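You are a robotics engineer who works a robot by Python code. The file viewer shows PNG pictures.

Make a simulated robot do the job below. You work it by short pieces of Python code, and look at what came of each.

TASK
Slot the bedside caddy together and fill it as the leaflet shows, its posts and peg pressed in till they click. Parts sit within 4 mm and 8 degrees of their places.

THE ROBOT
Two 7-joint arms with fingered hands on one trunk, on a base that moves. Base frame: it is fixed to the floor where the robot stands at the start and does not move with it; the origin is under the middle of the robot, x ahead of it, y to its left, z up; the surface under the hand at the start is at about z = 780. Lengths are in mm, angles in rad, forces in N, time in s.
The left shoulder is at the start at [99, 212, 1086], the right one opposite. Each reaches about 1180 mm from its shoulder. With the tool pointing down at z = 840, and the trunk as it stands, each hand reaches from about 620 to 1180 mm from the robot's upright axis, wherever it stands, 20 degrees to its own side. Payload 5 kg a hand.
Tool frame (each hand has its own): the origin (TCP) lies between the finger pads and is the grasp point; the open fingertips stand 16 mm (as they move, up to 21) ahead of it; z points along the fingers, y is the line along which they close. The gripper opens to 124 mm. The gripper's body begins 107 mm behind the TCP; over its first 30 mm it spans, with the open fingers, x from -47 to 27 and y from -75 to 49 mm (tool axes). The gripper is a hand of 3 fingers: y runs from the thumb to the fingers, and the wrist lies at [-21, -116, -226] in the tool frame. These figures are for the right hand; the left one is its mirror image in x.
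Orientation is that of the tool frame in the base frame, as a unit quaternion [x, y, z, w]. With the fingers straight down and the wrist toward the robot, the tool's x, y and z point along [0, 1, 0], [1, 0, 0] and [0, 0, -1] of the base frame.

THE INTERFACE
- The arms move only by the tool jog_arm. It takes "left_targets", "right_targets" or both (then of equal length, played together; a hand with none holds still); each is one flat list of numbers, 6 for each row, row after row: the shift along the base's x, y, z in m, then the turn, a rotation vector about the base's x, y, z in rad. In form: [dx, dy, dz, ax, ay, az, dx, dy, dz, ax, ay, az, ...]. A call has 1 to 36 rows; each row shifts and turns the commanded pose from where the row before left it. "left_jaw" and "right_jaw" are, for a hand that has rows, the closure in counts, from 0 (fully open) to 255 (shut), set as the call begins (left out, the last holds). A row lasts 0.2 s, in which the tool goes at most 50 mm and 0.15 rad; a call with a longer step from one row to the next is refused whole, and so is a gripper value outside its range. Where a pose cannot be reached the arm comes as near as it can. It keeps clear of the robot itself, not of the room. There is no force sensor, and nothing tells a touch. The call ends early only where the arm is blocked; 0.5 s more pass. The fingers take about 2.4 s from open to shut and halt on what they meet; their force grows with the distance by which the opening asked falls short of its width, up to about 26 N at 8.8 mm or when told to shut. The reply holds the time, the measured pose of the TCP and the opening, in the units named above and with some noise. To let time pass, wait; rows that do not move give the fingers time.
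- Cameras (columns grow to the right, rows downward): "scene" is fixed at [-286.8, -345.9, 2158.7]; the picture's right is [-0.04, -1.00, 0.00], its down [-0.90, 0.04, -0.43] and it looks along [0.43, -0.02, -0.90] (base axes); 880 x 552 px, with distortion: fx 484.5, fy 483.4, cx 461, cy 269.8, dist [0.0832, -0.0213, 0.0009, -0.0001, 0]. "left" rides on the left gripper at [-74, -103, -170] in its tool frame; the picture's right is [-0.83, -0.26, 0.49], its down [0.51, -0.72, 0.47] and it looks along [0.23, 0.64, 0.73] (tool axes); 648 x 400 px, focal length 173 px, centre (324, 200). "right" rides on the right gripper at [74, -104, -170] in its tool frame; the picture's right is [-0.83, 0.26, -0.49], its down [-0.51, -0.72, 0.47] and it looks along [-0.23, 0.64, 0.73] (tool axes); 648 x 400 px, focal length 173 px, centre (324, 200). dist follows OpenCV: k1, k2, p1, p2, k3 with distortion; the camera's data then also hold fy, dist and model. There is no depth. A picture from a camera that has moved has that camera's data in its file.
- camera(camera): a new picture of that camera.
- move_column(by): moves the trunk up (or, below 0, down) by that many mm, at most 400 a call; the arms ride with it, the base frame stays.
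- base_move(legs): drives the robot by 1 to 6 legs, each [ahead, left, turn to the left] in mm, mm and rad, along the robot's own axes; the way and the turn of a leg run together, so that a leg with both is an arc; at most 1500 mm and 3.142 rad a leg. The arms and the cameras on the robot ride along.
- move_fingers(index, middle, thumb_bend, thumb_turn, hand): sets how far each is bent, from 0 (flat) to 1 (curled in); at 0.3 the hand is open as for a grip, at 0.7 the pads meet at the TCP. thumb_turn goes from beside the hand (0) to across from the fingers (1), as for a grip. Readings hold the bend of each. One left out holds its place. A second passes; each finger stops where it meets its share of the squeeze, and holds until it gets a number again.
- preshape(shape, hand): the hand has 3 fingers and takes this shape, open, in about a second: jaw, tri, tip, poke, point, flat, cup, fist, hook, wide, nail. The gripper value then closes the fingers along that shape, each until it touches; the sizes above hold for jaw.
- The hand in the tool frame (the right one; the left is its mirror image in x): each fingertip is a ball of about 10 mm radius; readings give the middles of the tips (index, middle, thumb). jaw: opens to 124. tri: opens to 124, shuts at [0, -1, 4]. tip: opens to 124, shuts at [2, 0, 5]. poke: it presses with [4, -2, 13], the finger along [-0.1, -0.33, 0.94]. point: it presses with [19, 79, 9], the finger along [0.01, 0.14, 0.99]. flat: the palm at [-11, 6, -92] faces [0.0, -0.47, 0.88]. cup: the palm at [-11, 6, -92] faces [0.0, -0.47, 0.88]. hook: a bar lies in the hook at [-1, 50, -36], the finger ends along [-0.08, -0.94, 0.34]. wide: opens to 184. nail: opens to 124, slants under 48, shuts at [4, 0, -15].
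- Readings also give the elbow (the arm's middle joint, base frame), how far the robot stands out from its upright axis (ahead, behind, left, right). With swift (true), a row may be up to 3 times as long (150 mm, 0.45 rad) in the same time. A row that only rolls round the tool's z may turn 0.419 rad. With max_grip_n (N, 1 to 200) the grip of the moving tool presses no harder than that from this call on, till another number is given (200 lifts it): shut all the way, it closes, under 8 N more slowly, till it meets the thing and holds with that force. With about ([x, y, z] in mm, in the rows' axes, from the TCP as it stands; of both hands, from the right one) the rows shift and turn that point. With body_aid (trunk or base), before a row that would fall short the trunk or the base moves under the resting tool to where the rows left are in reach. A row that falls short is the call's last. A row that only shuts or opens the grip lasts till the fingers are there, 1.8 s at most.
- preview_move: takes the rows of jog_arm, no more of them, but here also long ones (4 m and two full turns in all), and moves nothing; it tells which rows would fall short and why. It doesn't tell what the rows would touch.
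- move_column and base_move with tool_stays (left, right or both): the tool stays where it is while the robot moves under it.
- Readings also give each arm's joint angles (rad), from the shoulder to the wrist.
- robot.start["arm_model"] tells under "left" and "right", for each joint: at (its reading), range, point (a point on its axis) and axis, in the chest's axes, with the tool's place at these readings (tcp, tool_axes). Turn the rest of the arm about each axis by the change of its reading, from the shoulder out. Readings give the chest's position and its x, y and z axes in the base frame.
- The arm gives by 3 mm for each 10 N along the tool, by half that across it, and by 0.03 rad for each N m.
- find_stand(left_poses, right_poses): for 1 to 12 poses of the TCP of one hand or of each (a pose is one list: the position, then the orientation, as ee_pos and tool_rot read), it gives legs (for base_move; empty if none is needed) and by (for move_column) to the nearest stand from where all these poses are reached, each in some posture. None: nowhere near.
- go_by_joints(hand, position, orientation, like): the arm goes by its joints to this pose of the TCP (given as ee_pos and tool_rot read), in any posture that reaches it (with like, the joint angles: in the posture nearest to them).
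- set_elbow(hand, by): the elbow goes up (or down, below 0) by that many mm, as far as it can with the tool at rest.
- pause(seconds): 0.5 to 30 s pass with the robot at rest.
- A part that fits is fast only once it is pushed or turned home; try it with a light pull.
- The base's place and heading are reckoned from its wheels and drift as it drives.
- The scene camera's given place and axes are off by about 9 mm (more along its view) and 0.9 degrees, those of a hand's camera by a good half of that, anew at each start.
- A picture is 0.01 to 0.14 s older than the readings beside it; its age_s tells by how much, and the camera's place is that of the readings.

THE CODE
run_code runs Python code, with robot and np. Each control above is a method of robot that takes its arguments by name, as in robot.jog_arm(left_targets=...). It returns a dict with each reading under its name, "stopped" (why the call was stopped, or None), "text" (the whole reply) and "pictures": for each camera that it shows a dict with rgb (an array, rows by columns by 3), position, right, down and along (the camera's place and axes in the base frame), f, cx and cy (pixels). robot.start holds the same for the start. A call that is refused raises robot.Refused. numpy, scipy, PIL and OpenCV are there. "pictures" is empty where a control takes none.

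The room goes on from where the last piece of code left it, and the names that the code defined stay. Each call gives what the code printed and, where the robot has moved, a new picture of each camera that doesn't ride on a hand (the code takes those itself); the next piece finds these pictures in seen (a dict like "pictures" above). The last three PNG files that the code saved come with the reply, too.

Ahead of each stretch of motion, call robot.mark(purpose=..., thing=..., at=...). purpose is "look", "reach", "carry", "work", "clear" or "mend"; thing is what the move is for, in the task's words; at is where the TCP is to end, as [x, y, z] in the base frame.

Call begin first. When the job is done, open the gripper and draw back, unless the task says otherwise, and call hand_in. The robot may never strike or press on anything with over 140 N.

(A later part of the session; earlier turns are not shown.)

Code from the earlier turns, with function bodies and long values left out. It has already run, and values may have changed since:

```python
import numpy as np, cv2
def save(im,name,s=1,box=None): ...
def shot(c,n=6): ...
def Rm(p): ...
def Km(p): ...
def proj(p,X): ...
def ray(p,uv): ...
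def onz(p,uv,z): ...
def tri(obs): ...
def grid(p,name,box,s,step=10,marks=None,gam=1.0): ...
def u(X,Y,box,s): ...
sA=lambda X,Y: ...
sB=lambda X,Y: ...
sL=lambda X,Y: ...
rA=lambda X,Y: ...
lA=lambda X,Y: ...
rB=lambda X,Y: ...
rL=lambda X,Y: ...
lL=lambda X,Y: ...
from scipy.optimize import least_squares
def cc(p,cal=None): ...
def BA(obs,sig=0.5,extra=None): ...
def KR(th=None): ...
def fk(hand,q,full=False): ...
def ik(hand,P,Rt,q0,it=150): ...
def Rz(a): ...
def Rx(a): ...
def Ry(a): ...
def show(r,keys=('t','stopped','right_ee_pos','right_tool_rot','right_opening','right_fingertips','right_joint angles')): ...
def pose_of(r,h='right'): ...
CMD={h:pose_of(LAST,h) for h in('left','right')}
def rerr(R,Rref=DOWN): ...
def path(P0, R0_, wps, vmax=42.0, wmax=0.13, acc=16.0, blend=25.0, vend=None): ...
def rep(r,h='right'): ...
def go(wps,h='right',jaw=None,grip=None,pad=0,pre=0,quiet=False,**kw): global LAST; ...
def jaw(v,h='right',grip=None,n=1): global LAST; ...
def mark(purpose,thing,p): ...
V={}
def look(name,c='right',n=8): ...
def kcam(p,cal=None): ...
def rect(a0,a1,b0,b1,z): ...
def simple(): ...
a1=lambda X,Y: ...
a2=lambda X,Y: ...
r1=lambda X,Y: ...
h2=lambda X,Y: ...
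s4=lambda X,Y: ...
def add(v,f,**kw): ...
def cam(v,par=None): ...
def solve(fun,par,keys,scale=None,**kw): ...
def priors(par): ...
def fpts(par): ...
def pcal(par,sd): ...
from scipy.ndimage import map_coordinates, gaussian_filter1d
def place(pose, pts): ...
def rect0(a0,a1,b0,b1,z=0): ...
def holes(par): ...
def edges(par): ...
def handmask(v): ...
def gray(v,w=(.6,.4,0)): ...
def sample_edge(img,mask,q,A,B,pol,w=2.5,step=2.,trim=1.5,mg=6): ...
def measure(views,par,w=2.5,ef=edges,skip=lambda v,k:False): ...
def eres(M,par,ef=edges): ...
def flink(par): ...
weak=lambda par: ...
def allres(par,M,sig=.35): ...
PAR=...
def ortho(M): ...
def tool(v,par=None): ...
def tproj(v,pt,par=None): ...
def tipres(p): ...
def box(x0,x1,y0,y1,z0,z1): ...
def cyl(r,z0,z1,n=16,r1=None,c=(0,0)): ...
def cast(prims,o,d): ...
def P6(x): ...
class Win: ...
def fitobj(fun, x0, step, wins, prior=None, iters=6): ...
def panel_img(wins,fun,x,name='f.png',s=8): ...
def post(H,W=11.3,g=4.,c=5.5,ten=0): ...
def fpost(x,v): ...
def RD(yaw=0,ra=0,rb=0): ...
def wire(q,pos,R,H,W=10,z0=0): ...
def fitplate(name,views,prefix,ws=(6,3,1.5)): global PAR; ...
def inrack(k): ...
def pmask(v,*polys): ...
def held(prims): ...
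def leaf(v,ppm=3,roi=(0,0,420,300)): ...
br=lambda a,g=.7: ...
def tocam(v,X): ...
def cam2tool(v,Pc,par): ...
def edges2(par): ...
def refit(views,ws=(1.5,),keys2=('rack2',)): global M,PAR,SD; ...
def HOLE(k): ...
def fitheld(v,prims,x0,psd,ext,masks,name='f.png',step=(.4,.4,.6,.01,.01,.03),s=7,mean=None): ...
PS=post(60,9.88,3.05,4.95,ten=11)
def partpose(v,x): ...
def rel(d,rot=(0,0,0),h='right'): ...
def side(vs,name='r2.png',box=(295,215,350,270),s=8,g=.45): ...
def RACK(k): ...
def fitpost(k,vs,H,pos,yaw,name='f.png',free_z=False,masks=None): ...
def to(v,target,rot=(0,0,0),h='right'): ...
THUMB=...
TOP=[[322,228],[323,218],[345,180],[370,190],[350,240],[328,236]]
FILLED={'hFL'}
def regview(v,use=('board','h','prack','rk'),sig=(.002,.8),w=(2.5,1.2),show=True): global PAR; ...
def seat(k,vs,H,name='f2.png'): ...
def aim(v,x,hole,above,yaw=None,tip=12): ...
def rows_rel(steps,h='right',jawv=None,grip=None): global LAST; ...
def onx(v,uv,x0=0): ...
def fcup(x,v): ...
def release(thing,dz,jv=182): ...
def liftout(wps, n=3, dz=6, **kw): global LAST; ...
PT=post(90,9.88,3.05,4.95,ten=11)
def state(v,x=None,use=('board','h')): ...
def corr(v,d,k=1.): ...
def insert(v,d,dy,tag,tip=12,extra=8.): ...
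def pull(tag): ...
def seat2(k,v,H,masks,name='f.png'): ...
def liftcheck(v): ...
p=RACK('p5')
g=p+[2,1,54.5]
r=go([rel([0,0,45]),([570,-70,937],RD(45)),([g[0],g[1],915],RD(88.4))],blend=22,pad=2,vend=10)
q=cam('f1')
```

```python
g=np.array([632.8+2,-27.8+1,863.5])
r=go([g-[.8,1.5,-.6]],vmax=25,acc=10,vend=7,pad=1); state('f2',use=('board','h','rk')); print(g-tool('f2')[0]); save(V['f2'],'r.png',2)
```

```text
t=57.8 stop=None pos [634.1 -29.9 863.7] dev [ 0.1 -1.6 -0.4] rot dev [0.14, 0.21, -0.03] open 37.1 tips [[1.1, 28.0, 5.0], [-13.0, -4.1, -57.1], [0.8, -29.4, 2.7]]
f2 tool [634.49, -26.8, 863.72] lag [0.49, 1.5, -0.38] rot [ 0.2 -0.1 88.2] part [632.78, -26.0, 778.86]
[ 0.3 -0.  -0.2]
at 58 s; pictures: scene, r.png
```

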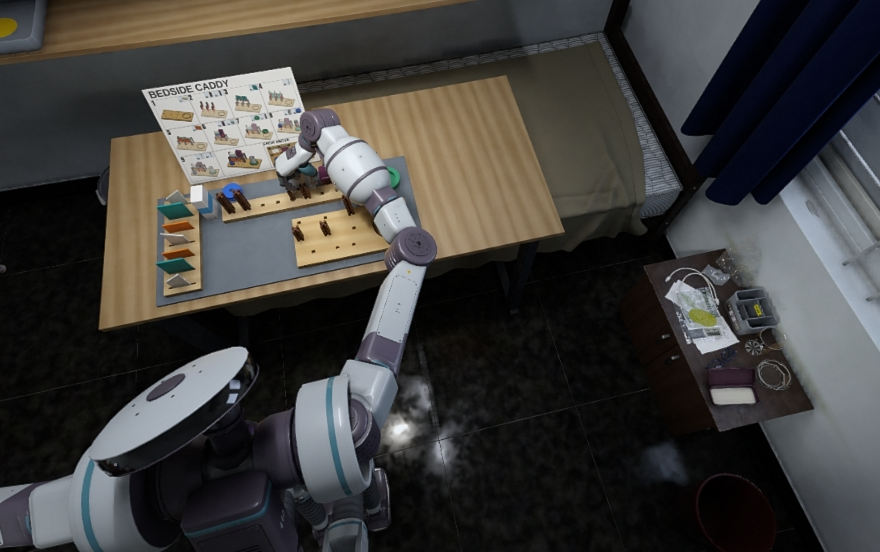

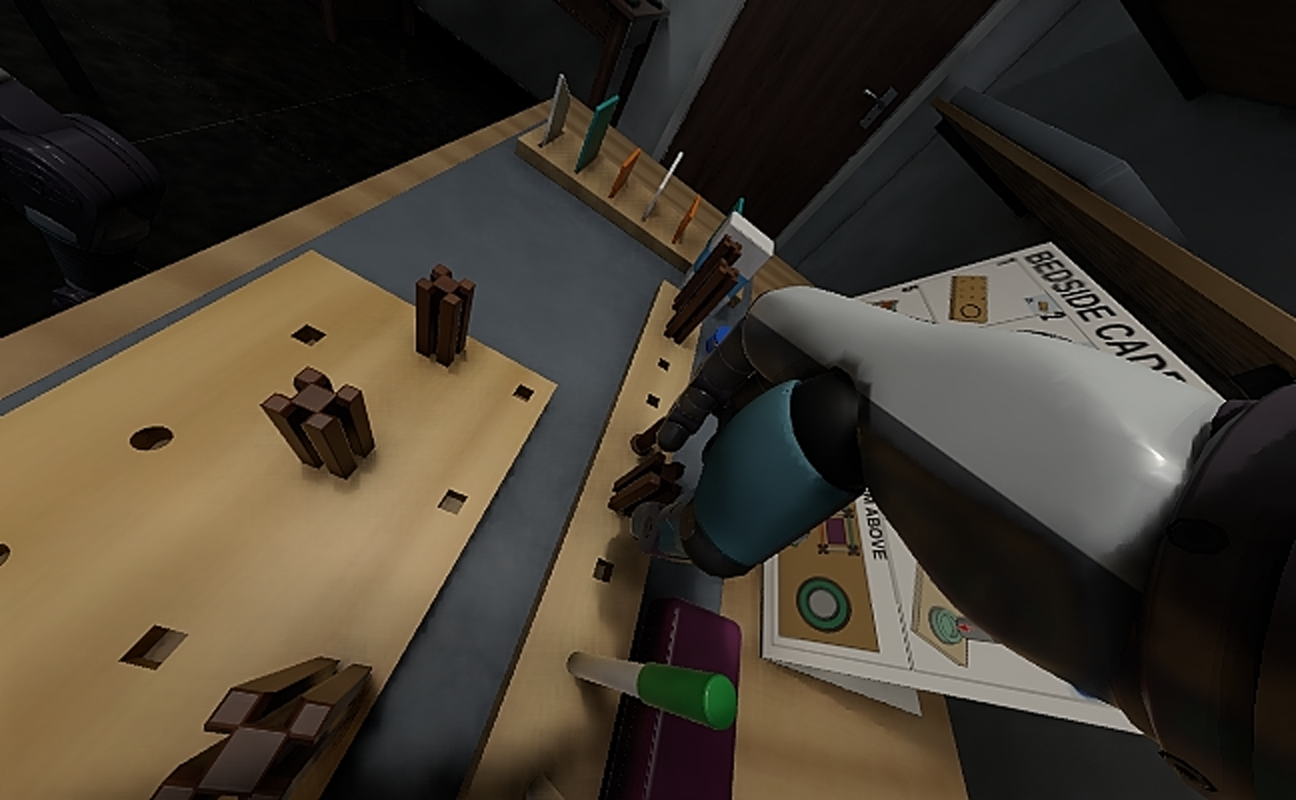

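```python
r=rows_rel([[.2,0,0]]+[[0,0,0]]*5,jawv=255,grip=7)
h=HOLE('FR'); mark('carry','short post',h+[2,0,55]); c=CMD['right'][0]
r=liftout([[c[0],c[1],915],[560,-62,945],[500,-110,945],([h[0]+1.5,h[1]-1,928],RD(87))],blend=22)
look('f3',n=12); regview('f3',use=('board','h'),sig=(.003,2),w=(3,1.5))
def fitheld(v,prims,x0,psd,ext,masks,name='f.png',step=(.4,.4,.6,.01,.01,.03),s=7,mean=None):
    f=held(prims); x=np.array(x0,float)
    wins=[Win(v,*f(x,v),ext=ext,mask=pmask(v,*masks),pad=7)]
    x,sd=fitobj(f,x,step,wins,prior=(x.copy() if mean is None else np.array(mean,float),np.array(psd)),iters=14)
    wins[0].prep(*f(x,v)); e=np.sqrt(np.mean(wins[0].res(*f(x,v))**2))*30
    pr,pos,R=f(x,v); print(v,x[:3].round(2).tolist(),np.degrees(x[3:]),'sd',sd[:3],np.degrees(sd[3:]),'world',pos,'tilt',tilt(R),'at tips',x[:3]+P6(x)[1]@[0,0,3.5-x[2]],'rms',round(e,1))
    if name: panel_img(wins,f,x,name,s)
    return x
def tilt(R): return np.degrees([-R[1,2],R[0,2],np.arctan2(R[1,0],R[0,0])])
def aim(v,x,hole,above,yaw=None,tip=12):
    p,R=partpose(v,x); e=tilt(R); dy=0 if yaw is None else ((np.degrees(yaw)-e[2]+45)%90-45)
    P_,Rt=tool(v); Q=Rz(np.radians(dy)); t=P_+Q@(p+R@[0,0,-tip]-P_)
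    d=np.array(hole)+[0,0,above]-t; print('aim',d.round(2).tolist(),'turn',round(dy,1),'tilt',e[:2]); return d,dy
XH=fitheld('f3',PS,[2,-1,54.8,0,0,-.04],[5,5,.5,.1,.1,.5],[(-12,12),(-12,12),(-14,60)],[THUMB,TOP]); print(h)
seat('BR',['f1','f2'],89.8); save(V['f3'],'r.png',2)
```

```text
t=60.3 stop=None pos [633.6 -29.9 863.5] dev [-0.6 -1.6 -0.6] rot dev [0.25, 0.2, -0.03] open 17.1 tips [[2.8, 14.7, 4.9], [-12.7, -4.2, -70.0], [-0.6, -21.5, 2.9]]
t=63.3 stop=None pos [ 480.1 -153.9  928.1] dev [ 0.6 -0.2  0.1] rot dev [-0.2, 0.26, 0.33] open 14.7 tips [[2.8, 14.7, 4.9], [-12.9, -2.7, -71.4], [0.4, -18.9, 3.4]]
f3 view corr [-0.09, -0.04, -0.14] [0.53, 5.71, 0.29] n 129 res 0.08
f3 [2.0, -1.75, 55.13] [-0.3 -0.2 -2. ] sd [0.2 0.2 0.4] [0.5 0.4 0.6] world [ 479.  -151.4  872.6] tilt [-0. -0. 89.] at tips [ 2.2 -2.   3.5] rms 5.4
[ 477.9 -152.7  813.5]
BR foot - hole [0.2, -0.47, -0.94] rot [ 0.2 -0.3  2.5] sd [0.03, 0.03, 0.09]
at 63 s; pictures: scene, f.png, f2.png, r.png
```

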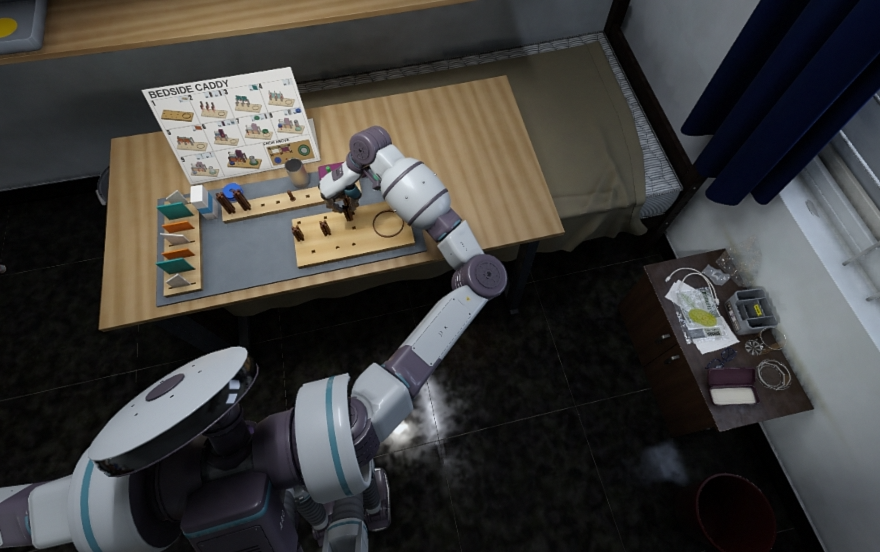

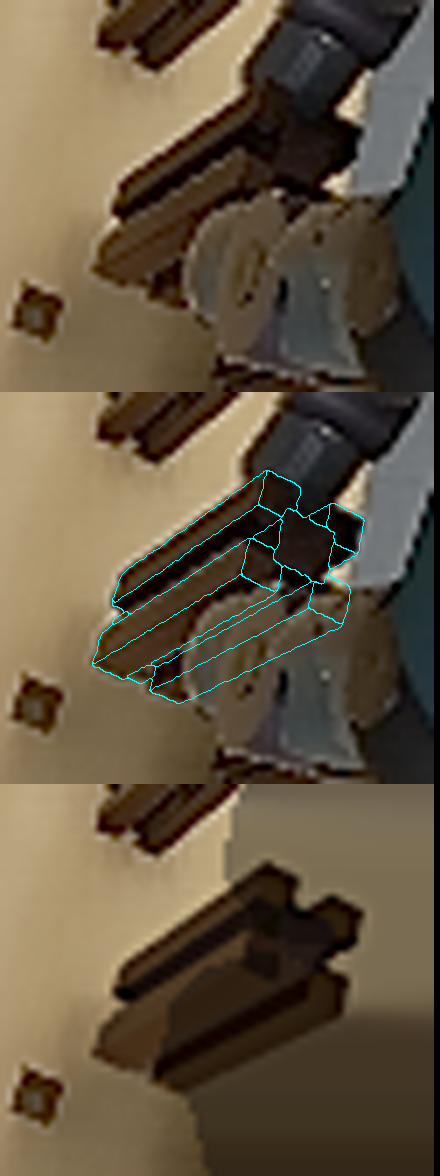

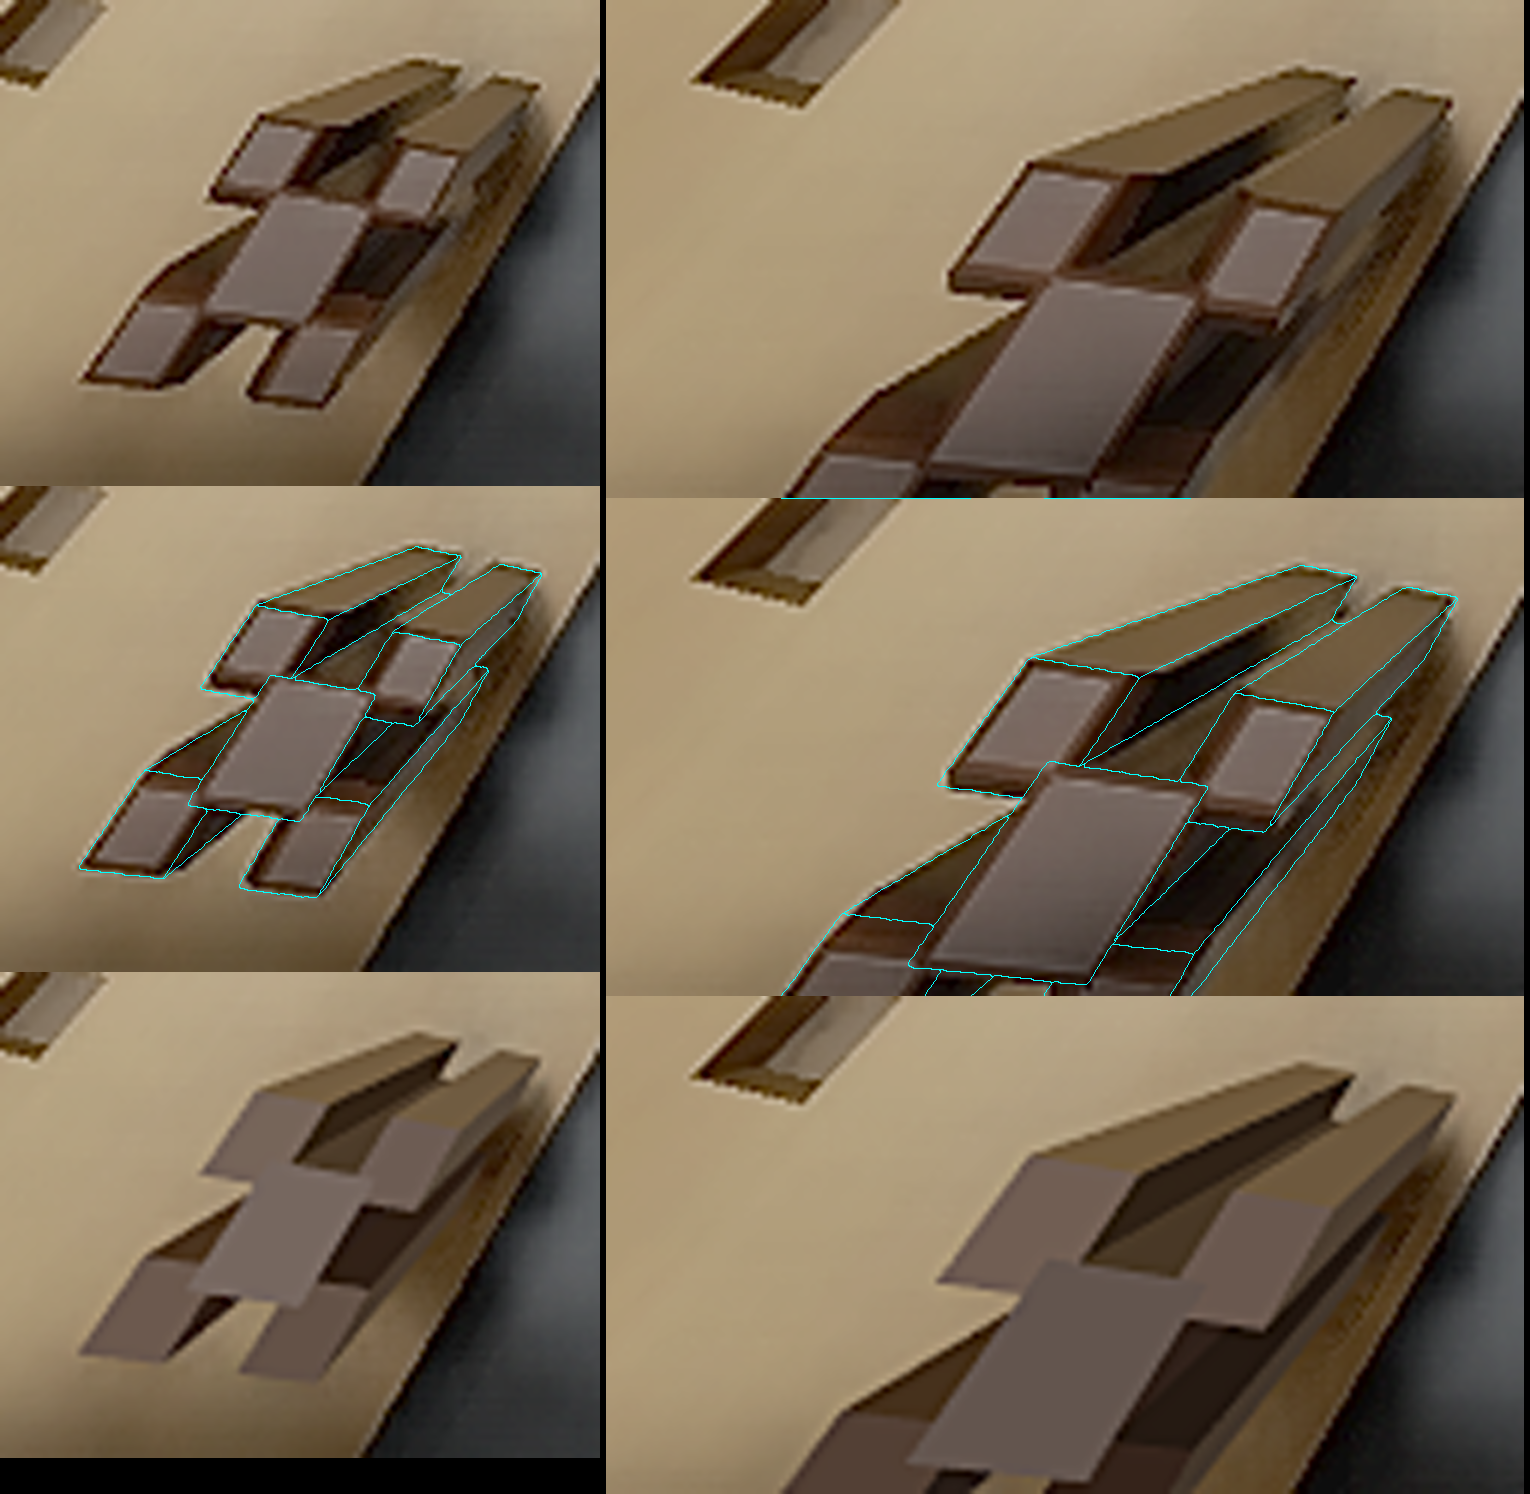

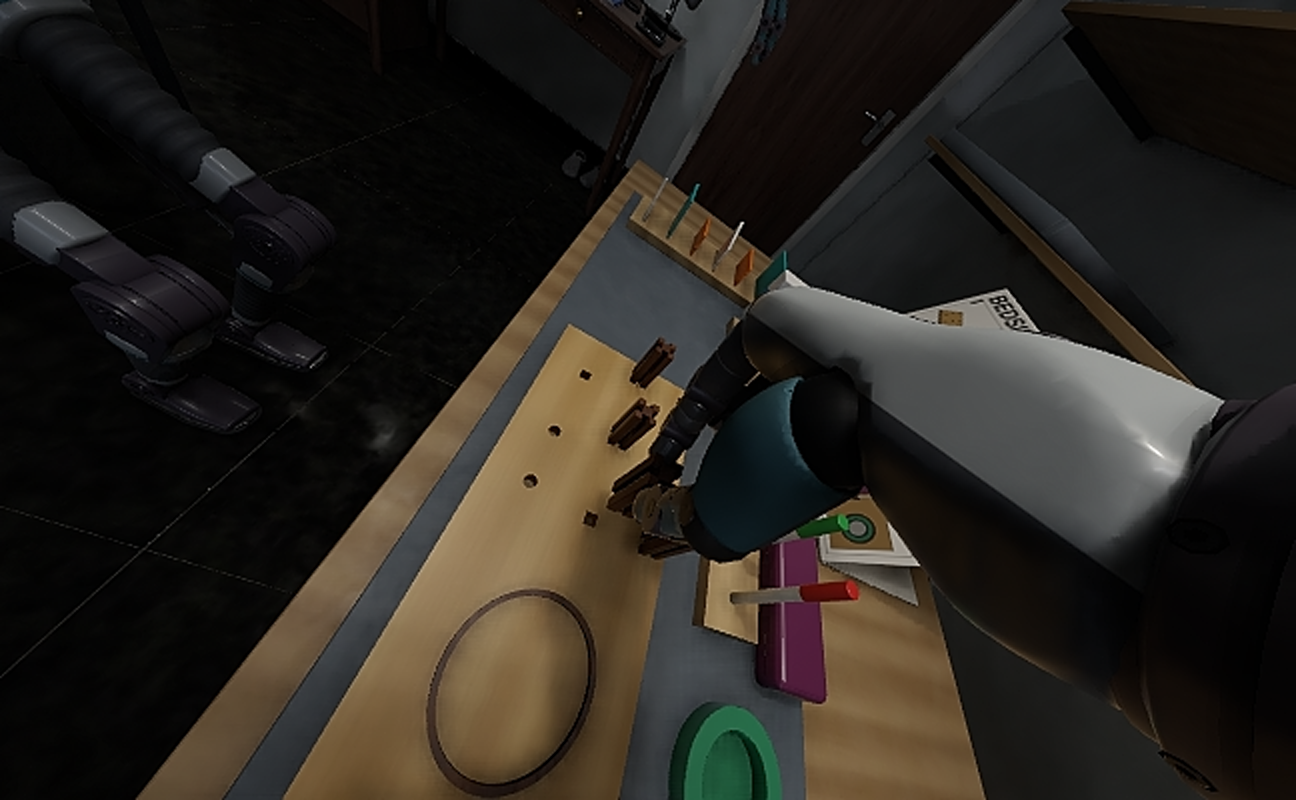

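```python
def circ(c,r,n=48): a=np.linspace(0,2*np.pi,n+1); return np.c_[c[0]+r*np.cos(a),c[1]+r*np.sin(a),np.full(n+1,c[2])]
def sample_circ(v,c,r,pol,w=2.,n=24,mg=6,img=None,mask=None):
    q=cam(v); img=gray(v) if img is None else img; m=handmask(v) if mask is None else mask; a=np.arange(n)*2*np.pi/n
    P_=lambda a:proj(q,np.c_[c[0]+r*np.cos(a),c[1]+r*np.sin(a),np.full(len(a),c[2])])
    if (np.array(c)-q['position'])@q['along']<40: return a[:0],np.zeros((0,2))
    p=P_(a); d=P_(a+1e-3)-p; d/=np.linalg.norm(d,axis=1)[:,None]; nn=np.c_[d[:,1],-d[:,0]]; H,W=img.shape
    ok=(p[:,0]>4)&(p[:,0]<W-5)&(p[:,1]>4)&(p[:,1]<H-5); a,p,nn=a[ok],p[ok],nn[ok]; ok=m[p[:,1].astype(int),p[:,0].astype(int)]==0; a,p,nn=a[ok],p[ok],nn[ok]
    if not len(a): return a,p
    o=np.arange(-w-1,w+1.01,.1); Q=p[:,None]+o[None,:,None]*nn[:,None]
    g=gaussian_filter1d(map_coordinates(img,[Q[...,1],Q[...,0]],order=3,mode='nearest',prefilter=False),3,axis=1,order=1)*10; g=g*pol if pol else abs(g)
    i=g[:,10:-10].argmax(1)+10; ok=(g[np.arange(len(i)),i]>mg)&(i>10)&(i<len(o)-11)
    return a[ok],(p+o[i][:,None]*nn)[ok]
def circres(v,c,r,a,uv,par=None):
    q=cam(v,par); P_=lambda a:proj(q,np.c_[c[0]+r*np.cos(a),c[1]+r*np.sin(a),np.full(len(a),c[2])])
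    if not len(a): return np.zeros(0)
    p=P_(a); d=P_(a+1e-3)-p; d/=np.linalg.norm(d,axis=1)[:,None]; return (uv-p)[:,0]*d[:,1]-(uv-p)[:,1]*d[:,0]
def fitcirc(vs,c,r,pol,zsd=.01,ws=(3,2,1.2),n=24,imgf=None,rsd=10):
    x=np.r_[c,r].astype(float); x0=x.copy()
    for w in ws:
        S=[(v,)+sample_circ(v,x[:3],x[3],pol,w,n,img=imgf(v) if imgf else None) for v in vs]
        s=least_squares(lambda y:np.concatenate([circres(v,y[:3],y[3],a,uv)/.3 for v,a,uv in S]+[[(y[2]-x0[2])/zsd,(y[3]-x0[3])/rsd]]),x,loss='cauchy',f_scale=1.5); x=s.x
    print('circle',x.round(2).tolist(),[(v,len(a),round(np.median(abs(circres(v,x[:3],x[3],a,uv)))*1.48,2)) for v,a,uv in S if len(a)]); return x
toB=lambda X:(np.array(X[:3])-PAR['board'][:3])@Rz(PAR['board'][3])
CIRC={}
for k in('red','green'):
    x=fitcirc(['c1','d4','e2','f1','f3'],HOLE(k),5.5,-1); CIRC[k]=(toB(x),x[3],-1)
c=onz(cam('e2'),u(748,842,(150,120),4),815); print(c)
x=fitcirc(['c1','d4','e2','f3','R0'],c,46,-1,zsd=2,n=60); CIRC['ring']=(toB(x),x[3],-1); print(CIRC)
xi=fitcirc(['c1','d4','e2','f3','R0'],x[:3],x[3]-3,1,zsd=2,n=60)
q=cam('f3'); grid(V['f3'],'r.png',(200,280,310,400),9,10,[proj(q,circ(x,x[3])),proj(q,circ(xi,xi[3]))],gam=.7)
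```

```text
circle [420.94, -93.18, 813.47, 5.4] [('c1', 24, np.float64(0.16)), ('d4', 24, np.float64(0.15)), ('e2', 24, np.float64(0.29)), ('f1', 24, np.float64(0.14)), ('f3', 20, np.float64(0.15))]
circle [420.26, -142.99, 813.47, 5.42] [('c1', 24, np.float64(0.29)), ('d4', 24, np.float64(0.15)), ('e2', 24, np.float64(0.15)), ('f1', 24, np.float64(0.14)), ('f3', 24, np.float64(0.14))]
[ 461.2 -258.6  815. ]
circle [466.64, -260.45, 816.09, 50.08] [('c1', 60, np.float64(0.6)), ('d4', 41, np.float64(0.57)), ('e2', 60, np.float64(0.29)), ('f3', 53, np.float64(0.42)), ('R0', 40, np.float64(0.36))]
{'red': (array([-86.8, -22.9,   0. ]), np.float64(5.400747723188842), -1), 'green': (array([-86.7, -72.7,   0. ]), np.float64(5.423727293408563), -1), 'ring': (array([ -38.8, -189.5,    2.6]), np.float64(50.08160812679292), -1)}
circle [466.47, -260.78, 814.33, 44.76] [('c1', 55, np.float64(0.44)), ('d4', 43, np.float64(0.55)), ('e2', 60, np.float64(0.41)), ('f3', 60, np.float64(0.42)), ('R0', 42, np.float64(0.23))]
at 63 s; pictures: r.png
```

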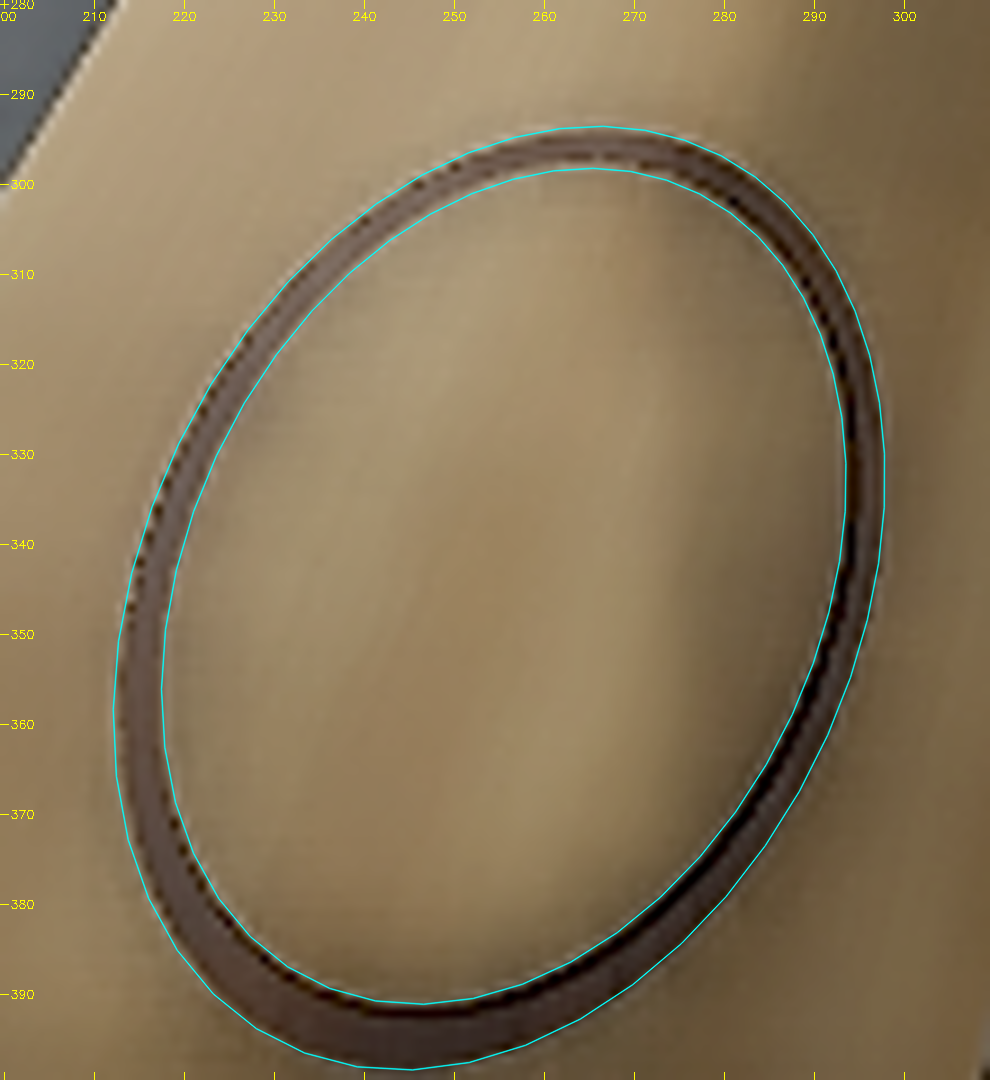

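```python
RINGB=toB([466.55,-260.6,813.47]); del CIRC['ring']
def regview(v,use=('board','h','prack','rk'),sig=(.002,1.5),w=(3,1.2),show=True):
    global PAR
    PAR['n_'+v]=np.zeros(6); PAR['n_'+v][4]=1.2
    for ww in w:
        M1=measure([v],PAR,ww,skip=lambda v,k:not k.startswith(use) or k[:-1] in FILLED)
        S=[(place(PAR['board'],c),r_)+sample_circ(v,place(PAR['board'],c),r_,pol,min(ww,2),14) for k,(c,r_,pol) in CIRC.items() if k not in FILLED and 'h' in use]
        PAR,sd,s=solve(lambda p:np.concatenate([allres(p,M1),p['n_'+v]/np.array([sig[0]]*3+[sig[1]]*3)]+[circres(v,*a,par=p)/.35 for a in S]),PAR,['n_'+v],loss='cauchy',f_scale=1.5,max_nfev=15)
    n=PAR['n_'+v]; r=eres(M1,PAR)[v]; q=np.median(abs(r))*1.48
    if show or q>.15: print(v,'view corr',np.degrees(n[:3]).round(2).tolist(),n[3:].round(2).tolist(),'n',len(r),'res',round(q,2))
regview('f3',use=('board','h')); print(tool('f3')[0]-CMD['right'][0])
LAG0=np.array([.5,1.5,-.5])
d,dy=aim('f3',XH,HOLE('FR'),4,PAR['board'][3])
r=go([rel(corr('f3',d),(0,0,dy))],vmax=20,acc=10,vend=5,pad=1); state('f4'); d,dy=aim('f4',XH,HOLE('FR'),0,PAR['board'][3]); side(['f3','f4'])
```

```text
f3 view corr [-0.06, -0.04, -0.14] [0.55, 5.43, 0.29] n 129 res 0.08
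[ 1.8  4.  -0.3]
aim [-1.03, -1.13, -43.14] turn 0.2 tilt [ 0. -0.]
t=64.8 stop=None pos [ 480.2 -154.   883.9] dev [ 0.5 -1.7 -1.2] rot dev [-0.3, 0.38, -0.02] open 14.7 tips [[2.8, 14.7, 4.9], [-12.9, -2.7, -71.4], [0.4, -18.9, 3.4]]
f4 tool [479.76, -149.15, 883.54] lag [0.05, 3.18, -1.55] rot [-0.1  0.3 86.9] part [477.5, -151.05, 828.42]
aim [0.43, -1.64, -2.95] turn 0.3 tilt [-0. -0.]
at 65 s; pictures: scene, r2.png
```

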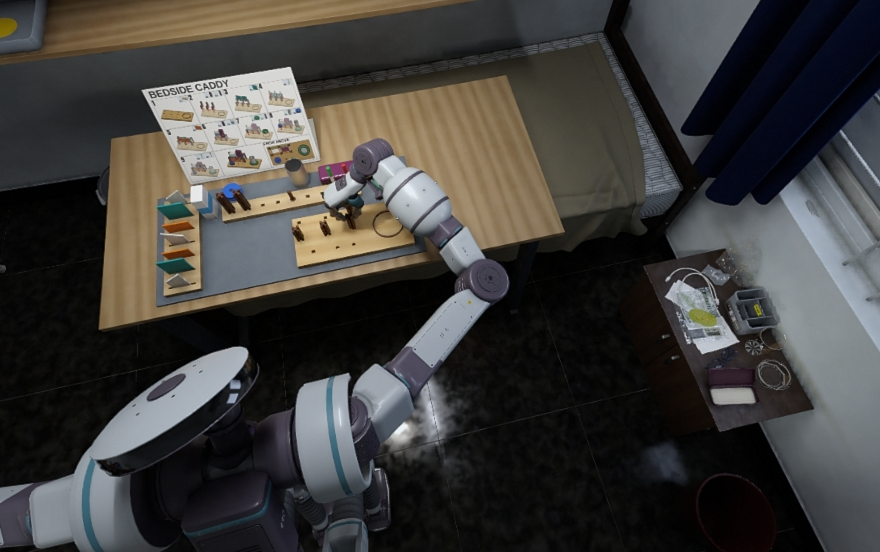

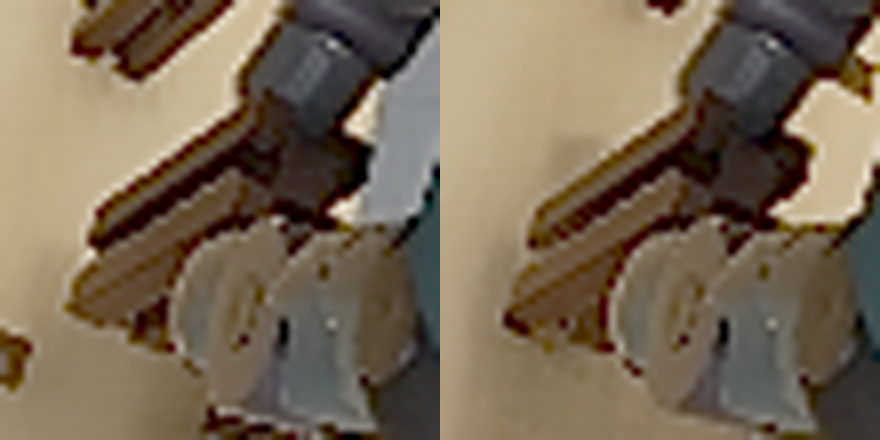

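```python
def insert(v,d,dy,tag,tip=12,extra=.5):
    n=3
    rows_rel([[d[0],d[1],0,0,0,dy],[0,0,(d[2]+1)/2],[0,0,(d[2]+1)/2],[0,0,-2],[0,0,-2]]+[[0,0,-(tip-3+extra)/n]]*n); state(tag+'i')
def press(tag,dz=6.5):
    rows_rel([[0,0,0]]*2+[[0,0,-dz/2]]*2+[[0,0,0]],jawv=255,grip=12); state(tag+'p')
mark('work','short post',HOLE('FR')+[2,2,55])
insert('f4',d,dy,'f5'); side(['f4','f5i']); seat2('FR','f5i',59.8,[THUMB,TOP])
```

```text
t=66.6 stop=None pos [ 479.6 -155.4  869.6] dev [-0.5 -1.5 -0. ] rot dev [-0.09, 0.24, -0.29] open 14.7 tips [[2.8, 14.7, 4.9], [-12.9, -2.7, -71.4], [0.4, -18.9, 3.4]]
f5i tool [480.83, -151.03, 869.07] lag [0.69, 2.94, -0.56] rot [-0.   0.3 86.9] part [478.56, -152.85, 813.95]
FR foot - hole [0.18, -0.15, 0.0] rot [-0.   0.7 -1.3] sd [0.13, 0.15, 0.43]
at 67 s; pictures: scene, r2.png, f.png
```

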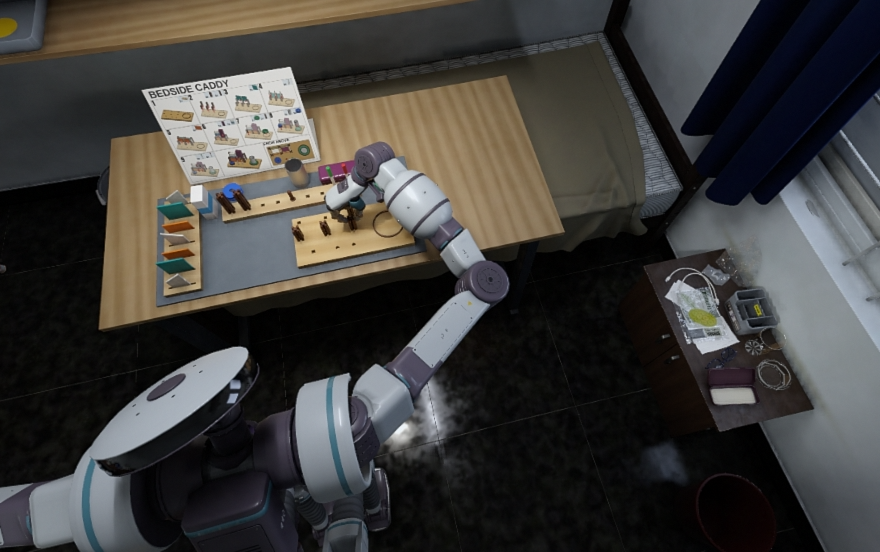

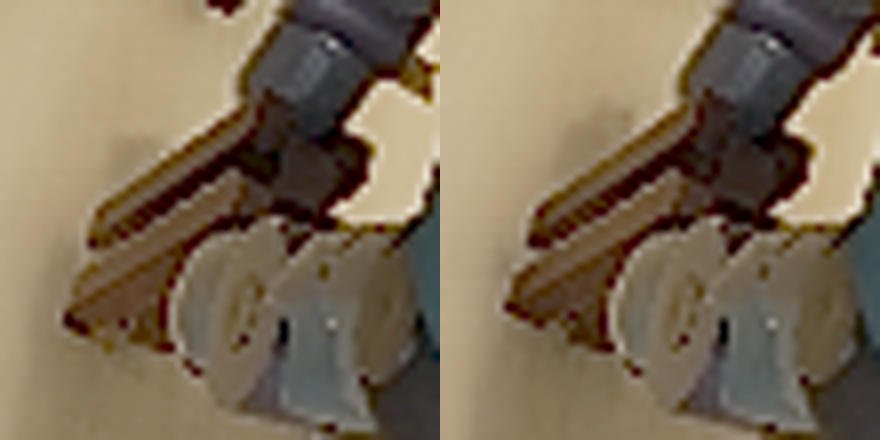

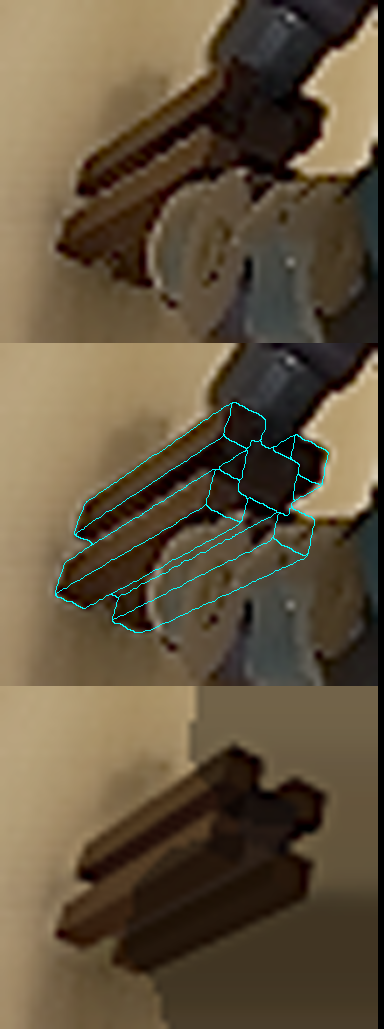

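```python
press('f5',7.5); pull('f5'); side(['f5i','f5p','f5q'])
```

```text
t=67.7 stop=None pos [ 480.  -154.8  865.6] dev [-0.2 -0.8  3.5] rot dev [0.13, 0.1, 0.06] open 13.3 tips [[2.5, 11.9, 5.2], [-12.9, -2.7, -71.4], [1.5, -15.4, 2.7]]
f5p tool [479.97, -150.54, 865.19] lag [-0.17, 3.43, 3.05] rot [ 0.  -0.  87.4] part [477.91, -152.16, 810.05]
t=68.7 stop=None pos [ 479.1 -154.1  866.8] dev [-1.  -0.1 -1.5] rot dev [-0.19, 0.37, 0.17] open 12.3 tips [[2.5, 11.9, 5.2], [-12.9, -2.7, -71.4], [1.5, -15.4, 2.7]]
f5q tool [480.17, -150.74, 865.94] lag [0.03, 3.23, -2.34] rot [ 0.1  0.2 87.5] part [477.9, -152.49, 810.82]
at 69 s; pictures: scene, r2.png
```

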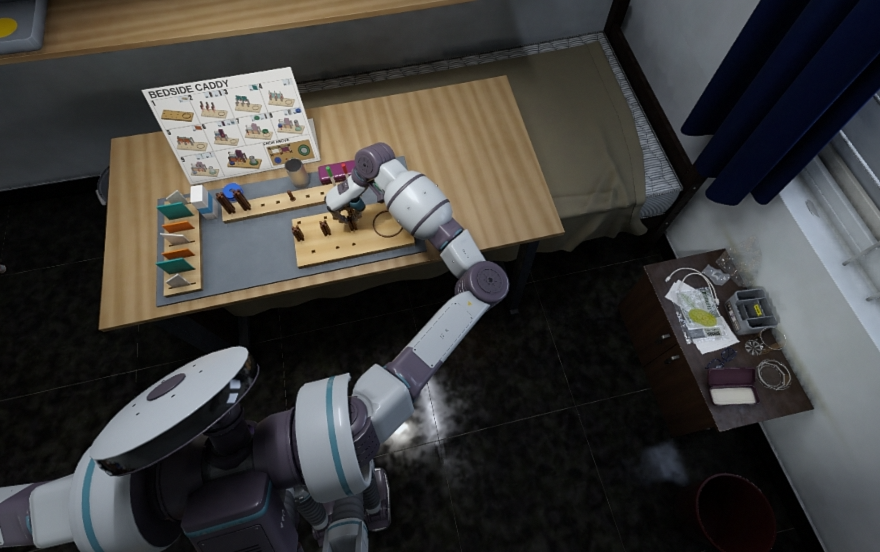

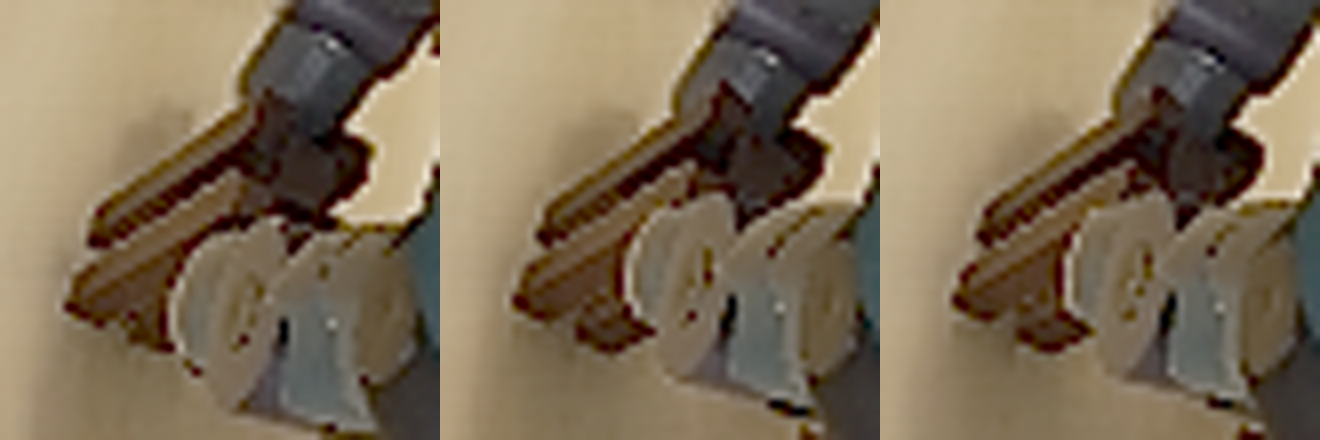

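```python
FILLED.add('hFR'); release('short post',-2.3); LAG0=np.array([.45,-.2,-.6])
p=RACK('p2'); g=p+[1.2,-1.8,84.5]; print(p); mark('reach','tall post',g); c=CMD['right'][0]
r=go([[c[0],c[1],935],([g[0]-10,g[1]-15,935],RD(-1.5)),[g[0],g[1],925],g-LAG0],blend=22,vend=8,pad=1); state('g1',use=('board','h','prack'))
fitplate('rack2',['g1'],'rk',ws=(3,1.5)); p=RACK('p2')
x=fitpost('p2',['g1'],90,p,PAR['rack2'][3]); g=x[:3]+P6(x)[1]@[0,0,80]+[1.2,-1.8,4.5]; print(g-tool('g1')[0])
```

```text
t=69.7 stop=None pos [ 479.5 -156.3  864.6] dev [-0.7 -2.4 -1.4] rot dev [0.03, 0.23, 0.06] open 23.9 tips [[2.0, 19.4, 5.1], [-13.0, -4.6, -70.2], [0.6, -20.1, 2.9]]
[632.7 160.  808.9]
t=74.0 stop=None pos [633.4 155.8 892.5] dev [-0.1 -2.7 -1.5] rot dev [0.16, -0.02, -0.18] open 36.5 tips [[1.4, 28.2, 4.7], [-12.4, -3.1, -57.0], [0.1, -28.9, 4.3]]
g1 tool [633.67, 156.27, 891.97] lag [0.18, -2.15, -2.05] rot [ 0.2 -0.1 -1.8] part [632.04, 158.55, 836.84]
rack2 [633.198, 19.217, 808.918, 0.003] {'g1': np.float64(0.1)}
p2 foot [633.1, 158.48, 808.92] rot [-0.2 -0.3 -0.4] top [632.71, 158.76, 898.92] sd [0.21, 0.21, 0.0]
[0.3 0.7 1.4]
at 74 s; pictures: scene, f.png
```

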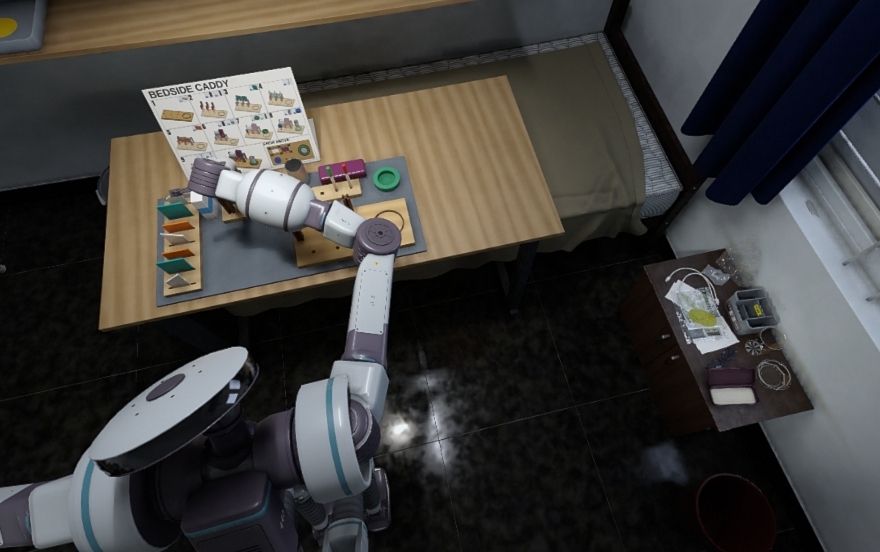

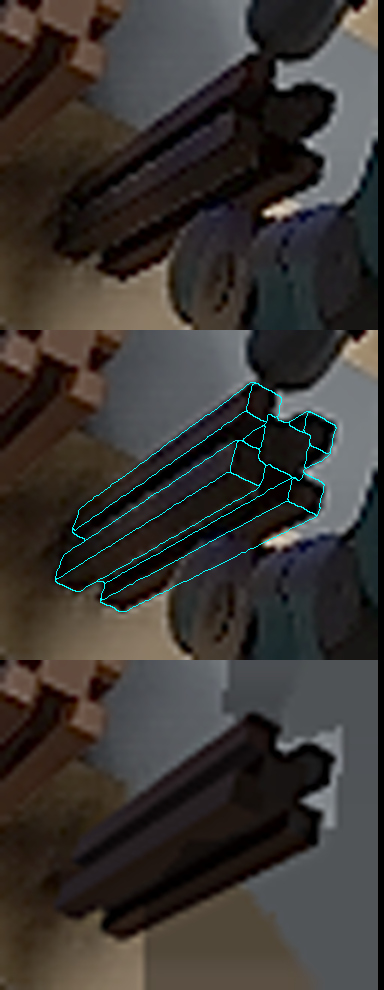

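```python
r=rows_rel([[.2,0,0]]+[[0,0,0]]*5,jawv=255,grip=7); look('g2'); regview('g2',use=('board','h','prack'),show=False); zf=tool('g2')[0][2]-PAR['rack2'][2]; print(zf)
h=HOLE('BM'); mark('carry','tall post',h+[2,-2,85]); c=CMD['right'][0]
r=liftout([[c[0],c[1],942],[585,90,947],([h[0]+1,h[1]-2,945],RD(-2.5))],blend=20)
look('g3',n=12); regview('g3',use=('board','h'))
XH=fitheld('g3',PT,[2,-1,zf,0,0,-.04],[5,5,.5,.1,.1,.5],[(-12,12),(-12,12),(-14,90)],[THUMB,TOP]); print(h)
grid(V['g3'],'r2.png',(150,120,520,400),4,20,gam=.7)
```

```text
t=76.3 stop=None pos [633.4 155.6 892.8] dev [-0.2 -2.8 -1.2] rot dev [0.16, -0.02, -0.18] open 15.0 tips [[2.0, 16.3, 5.1], [-12.4, -4.2, -65.6], [0.0, -15.5, 3.4]]
83.39686096397679
t=79.2 stop=None pos [537.6 -75.5 944.9] dev [-0.3 -1.6 -0.1] rot dev [0.16, -0.02, -0.24] open 11.3 tips [[3.2, 15.2, 5.3], [-12.0, -2.2, -70.5], [-0.3, -15.1, 2.2]]
g3 view corr [0.02, -0.11, -0.07] [1.71, 0.96, -0.31] n 164 res 0.13
g3 [2.65, -3.98, 83.5] [1.7 0.6 0.9] sd [0.2 0.2 0.4] [0.4 0.3 0.7] world [534.4 -71.2 859.8] tilt [ 0.9  1.6 -3.6] at tips [ 1.8 -1.7  3.5] rms 5.2
[536.9 -71.9 813.5]
at 79 s; pictures: scene, f.png, r2.png
```

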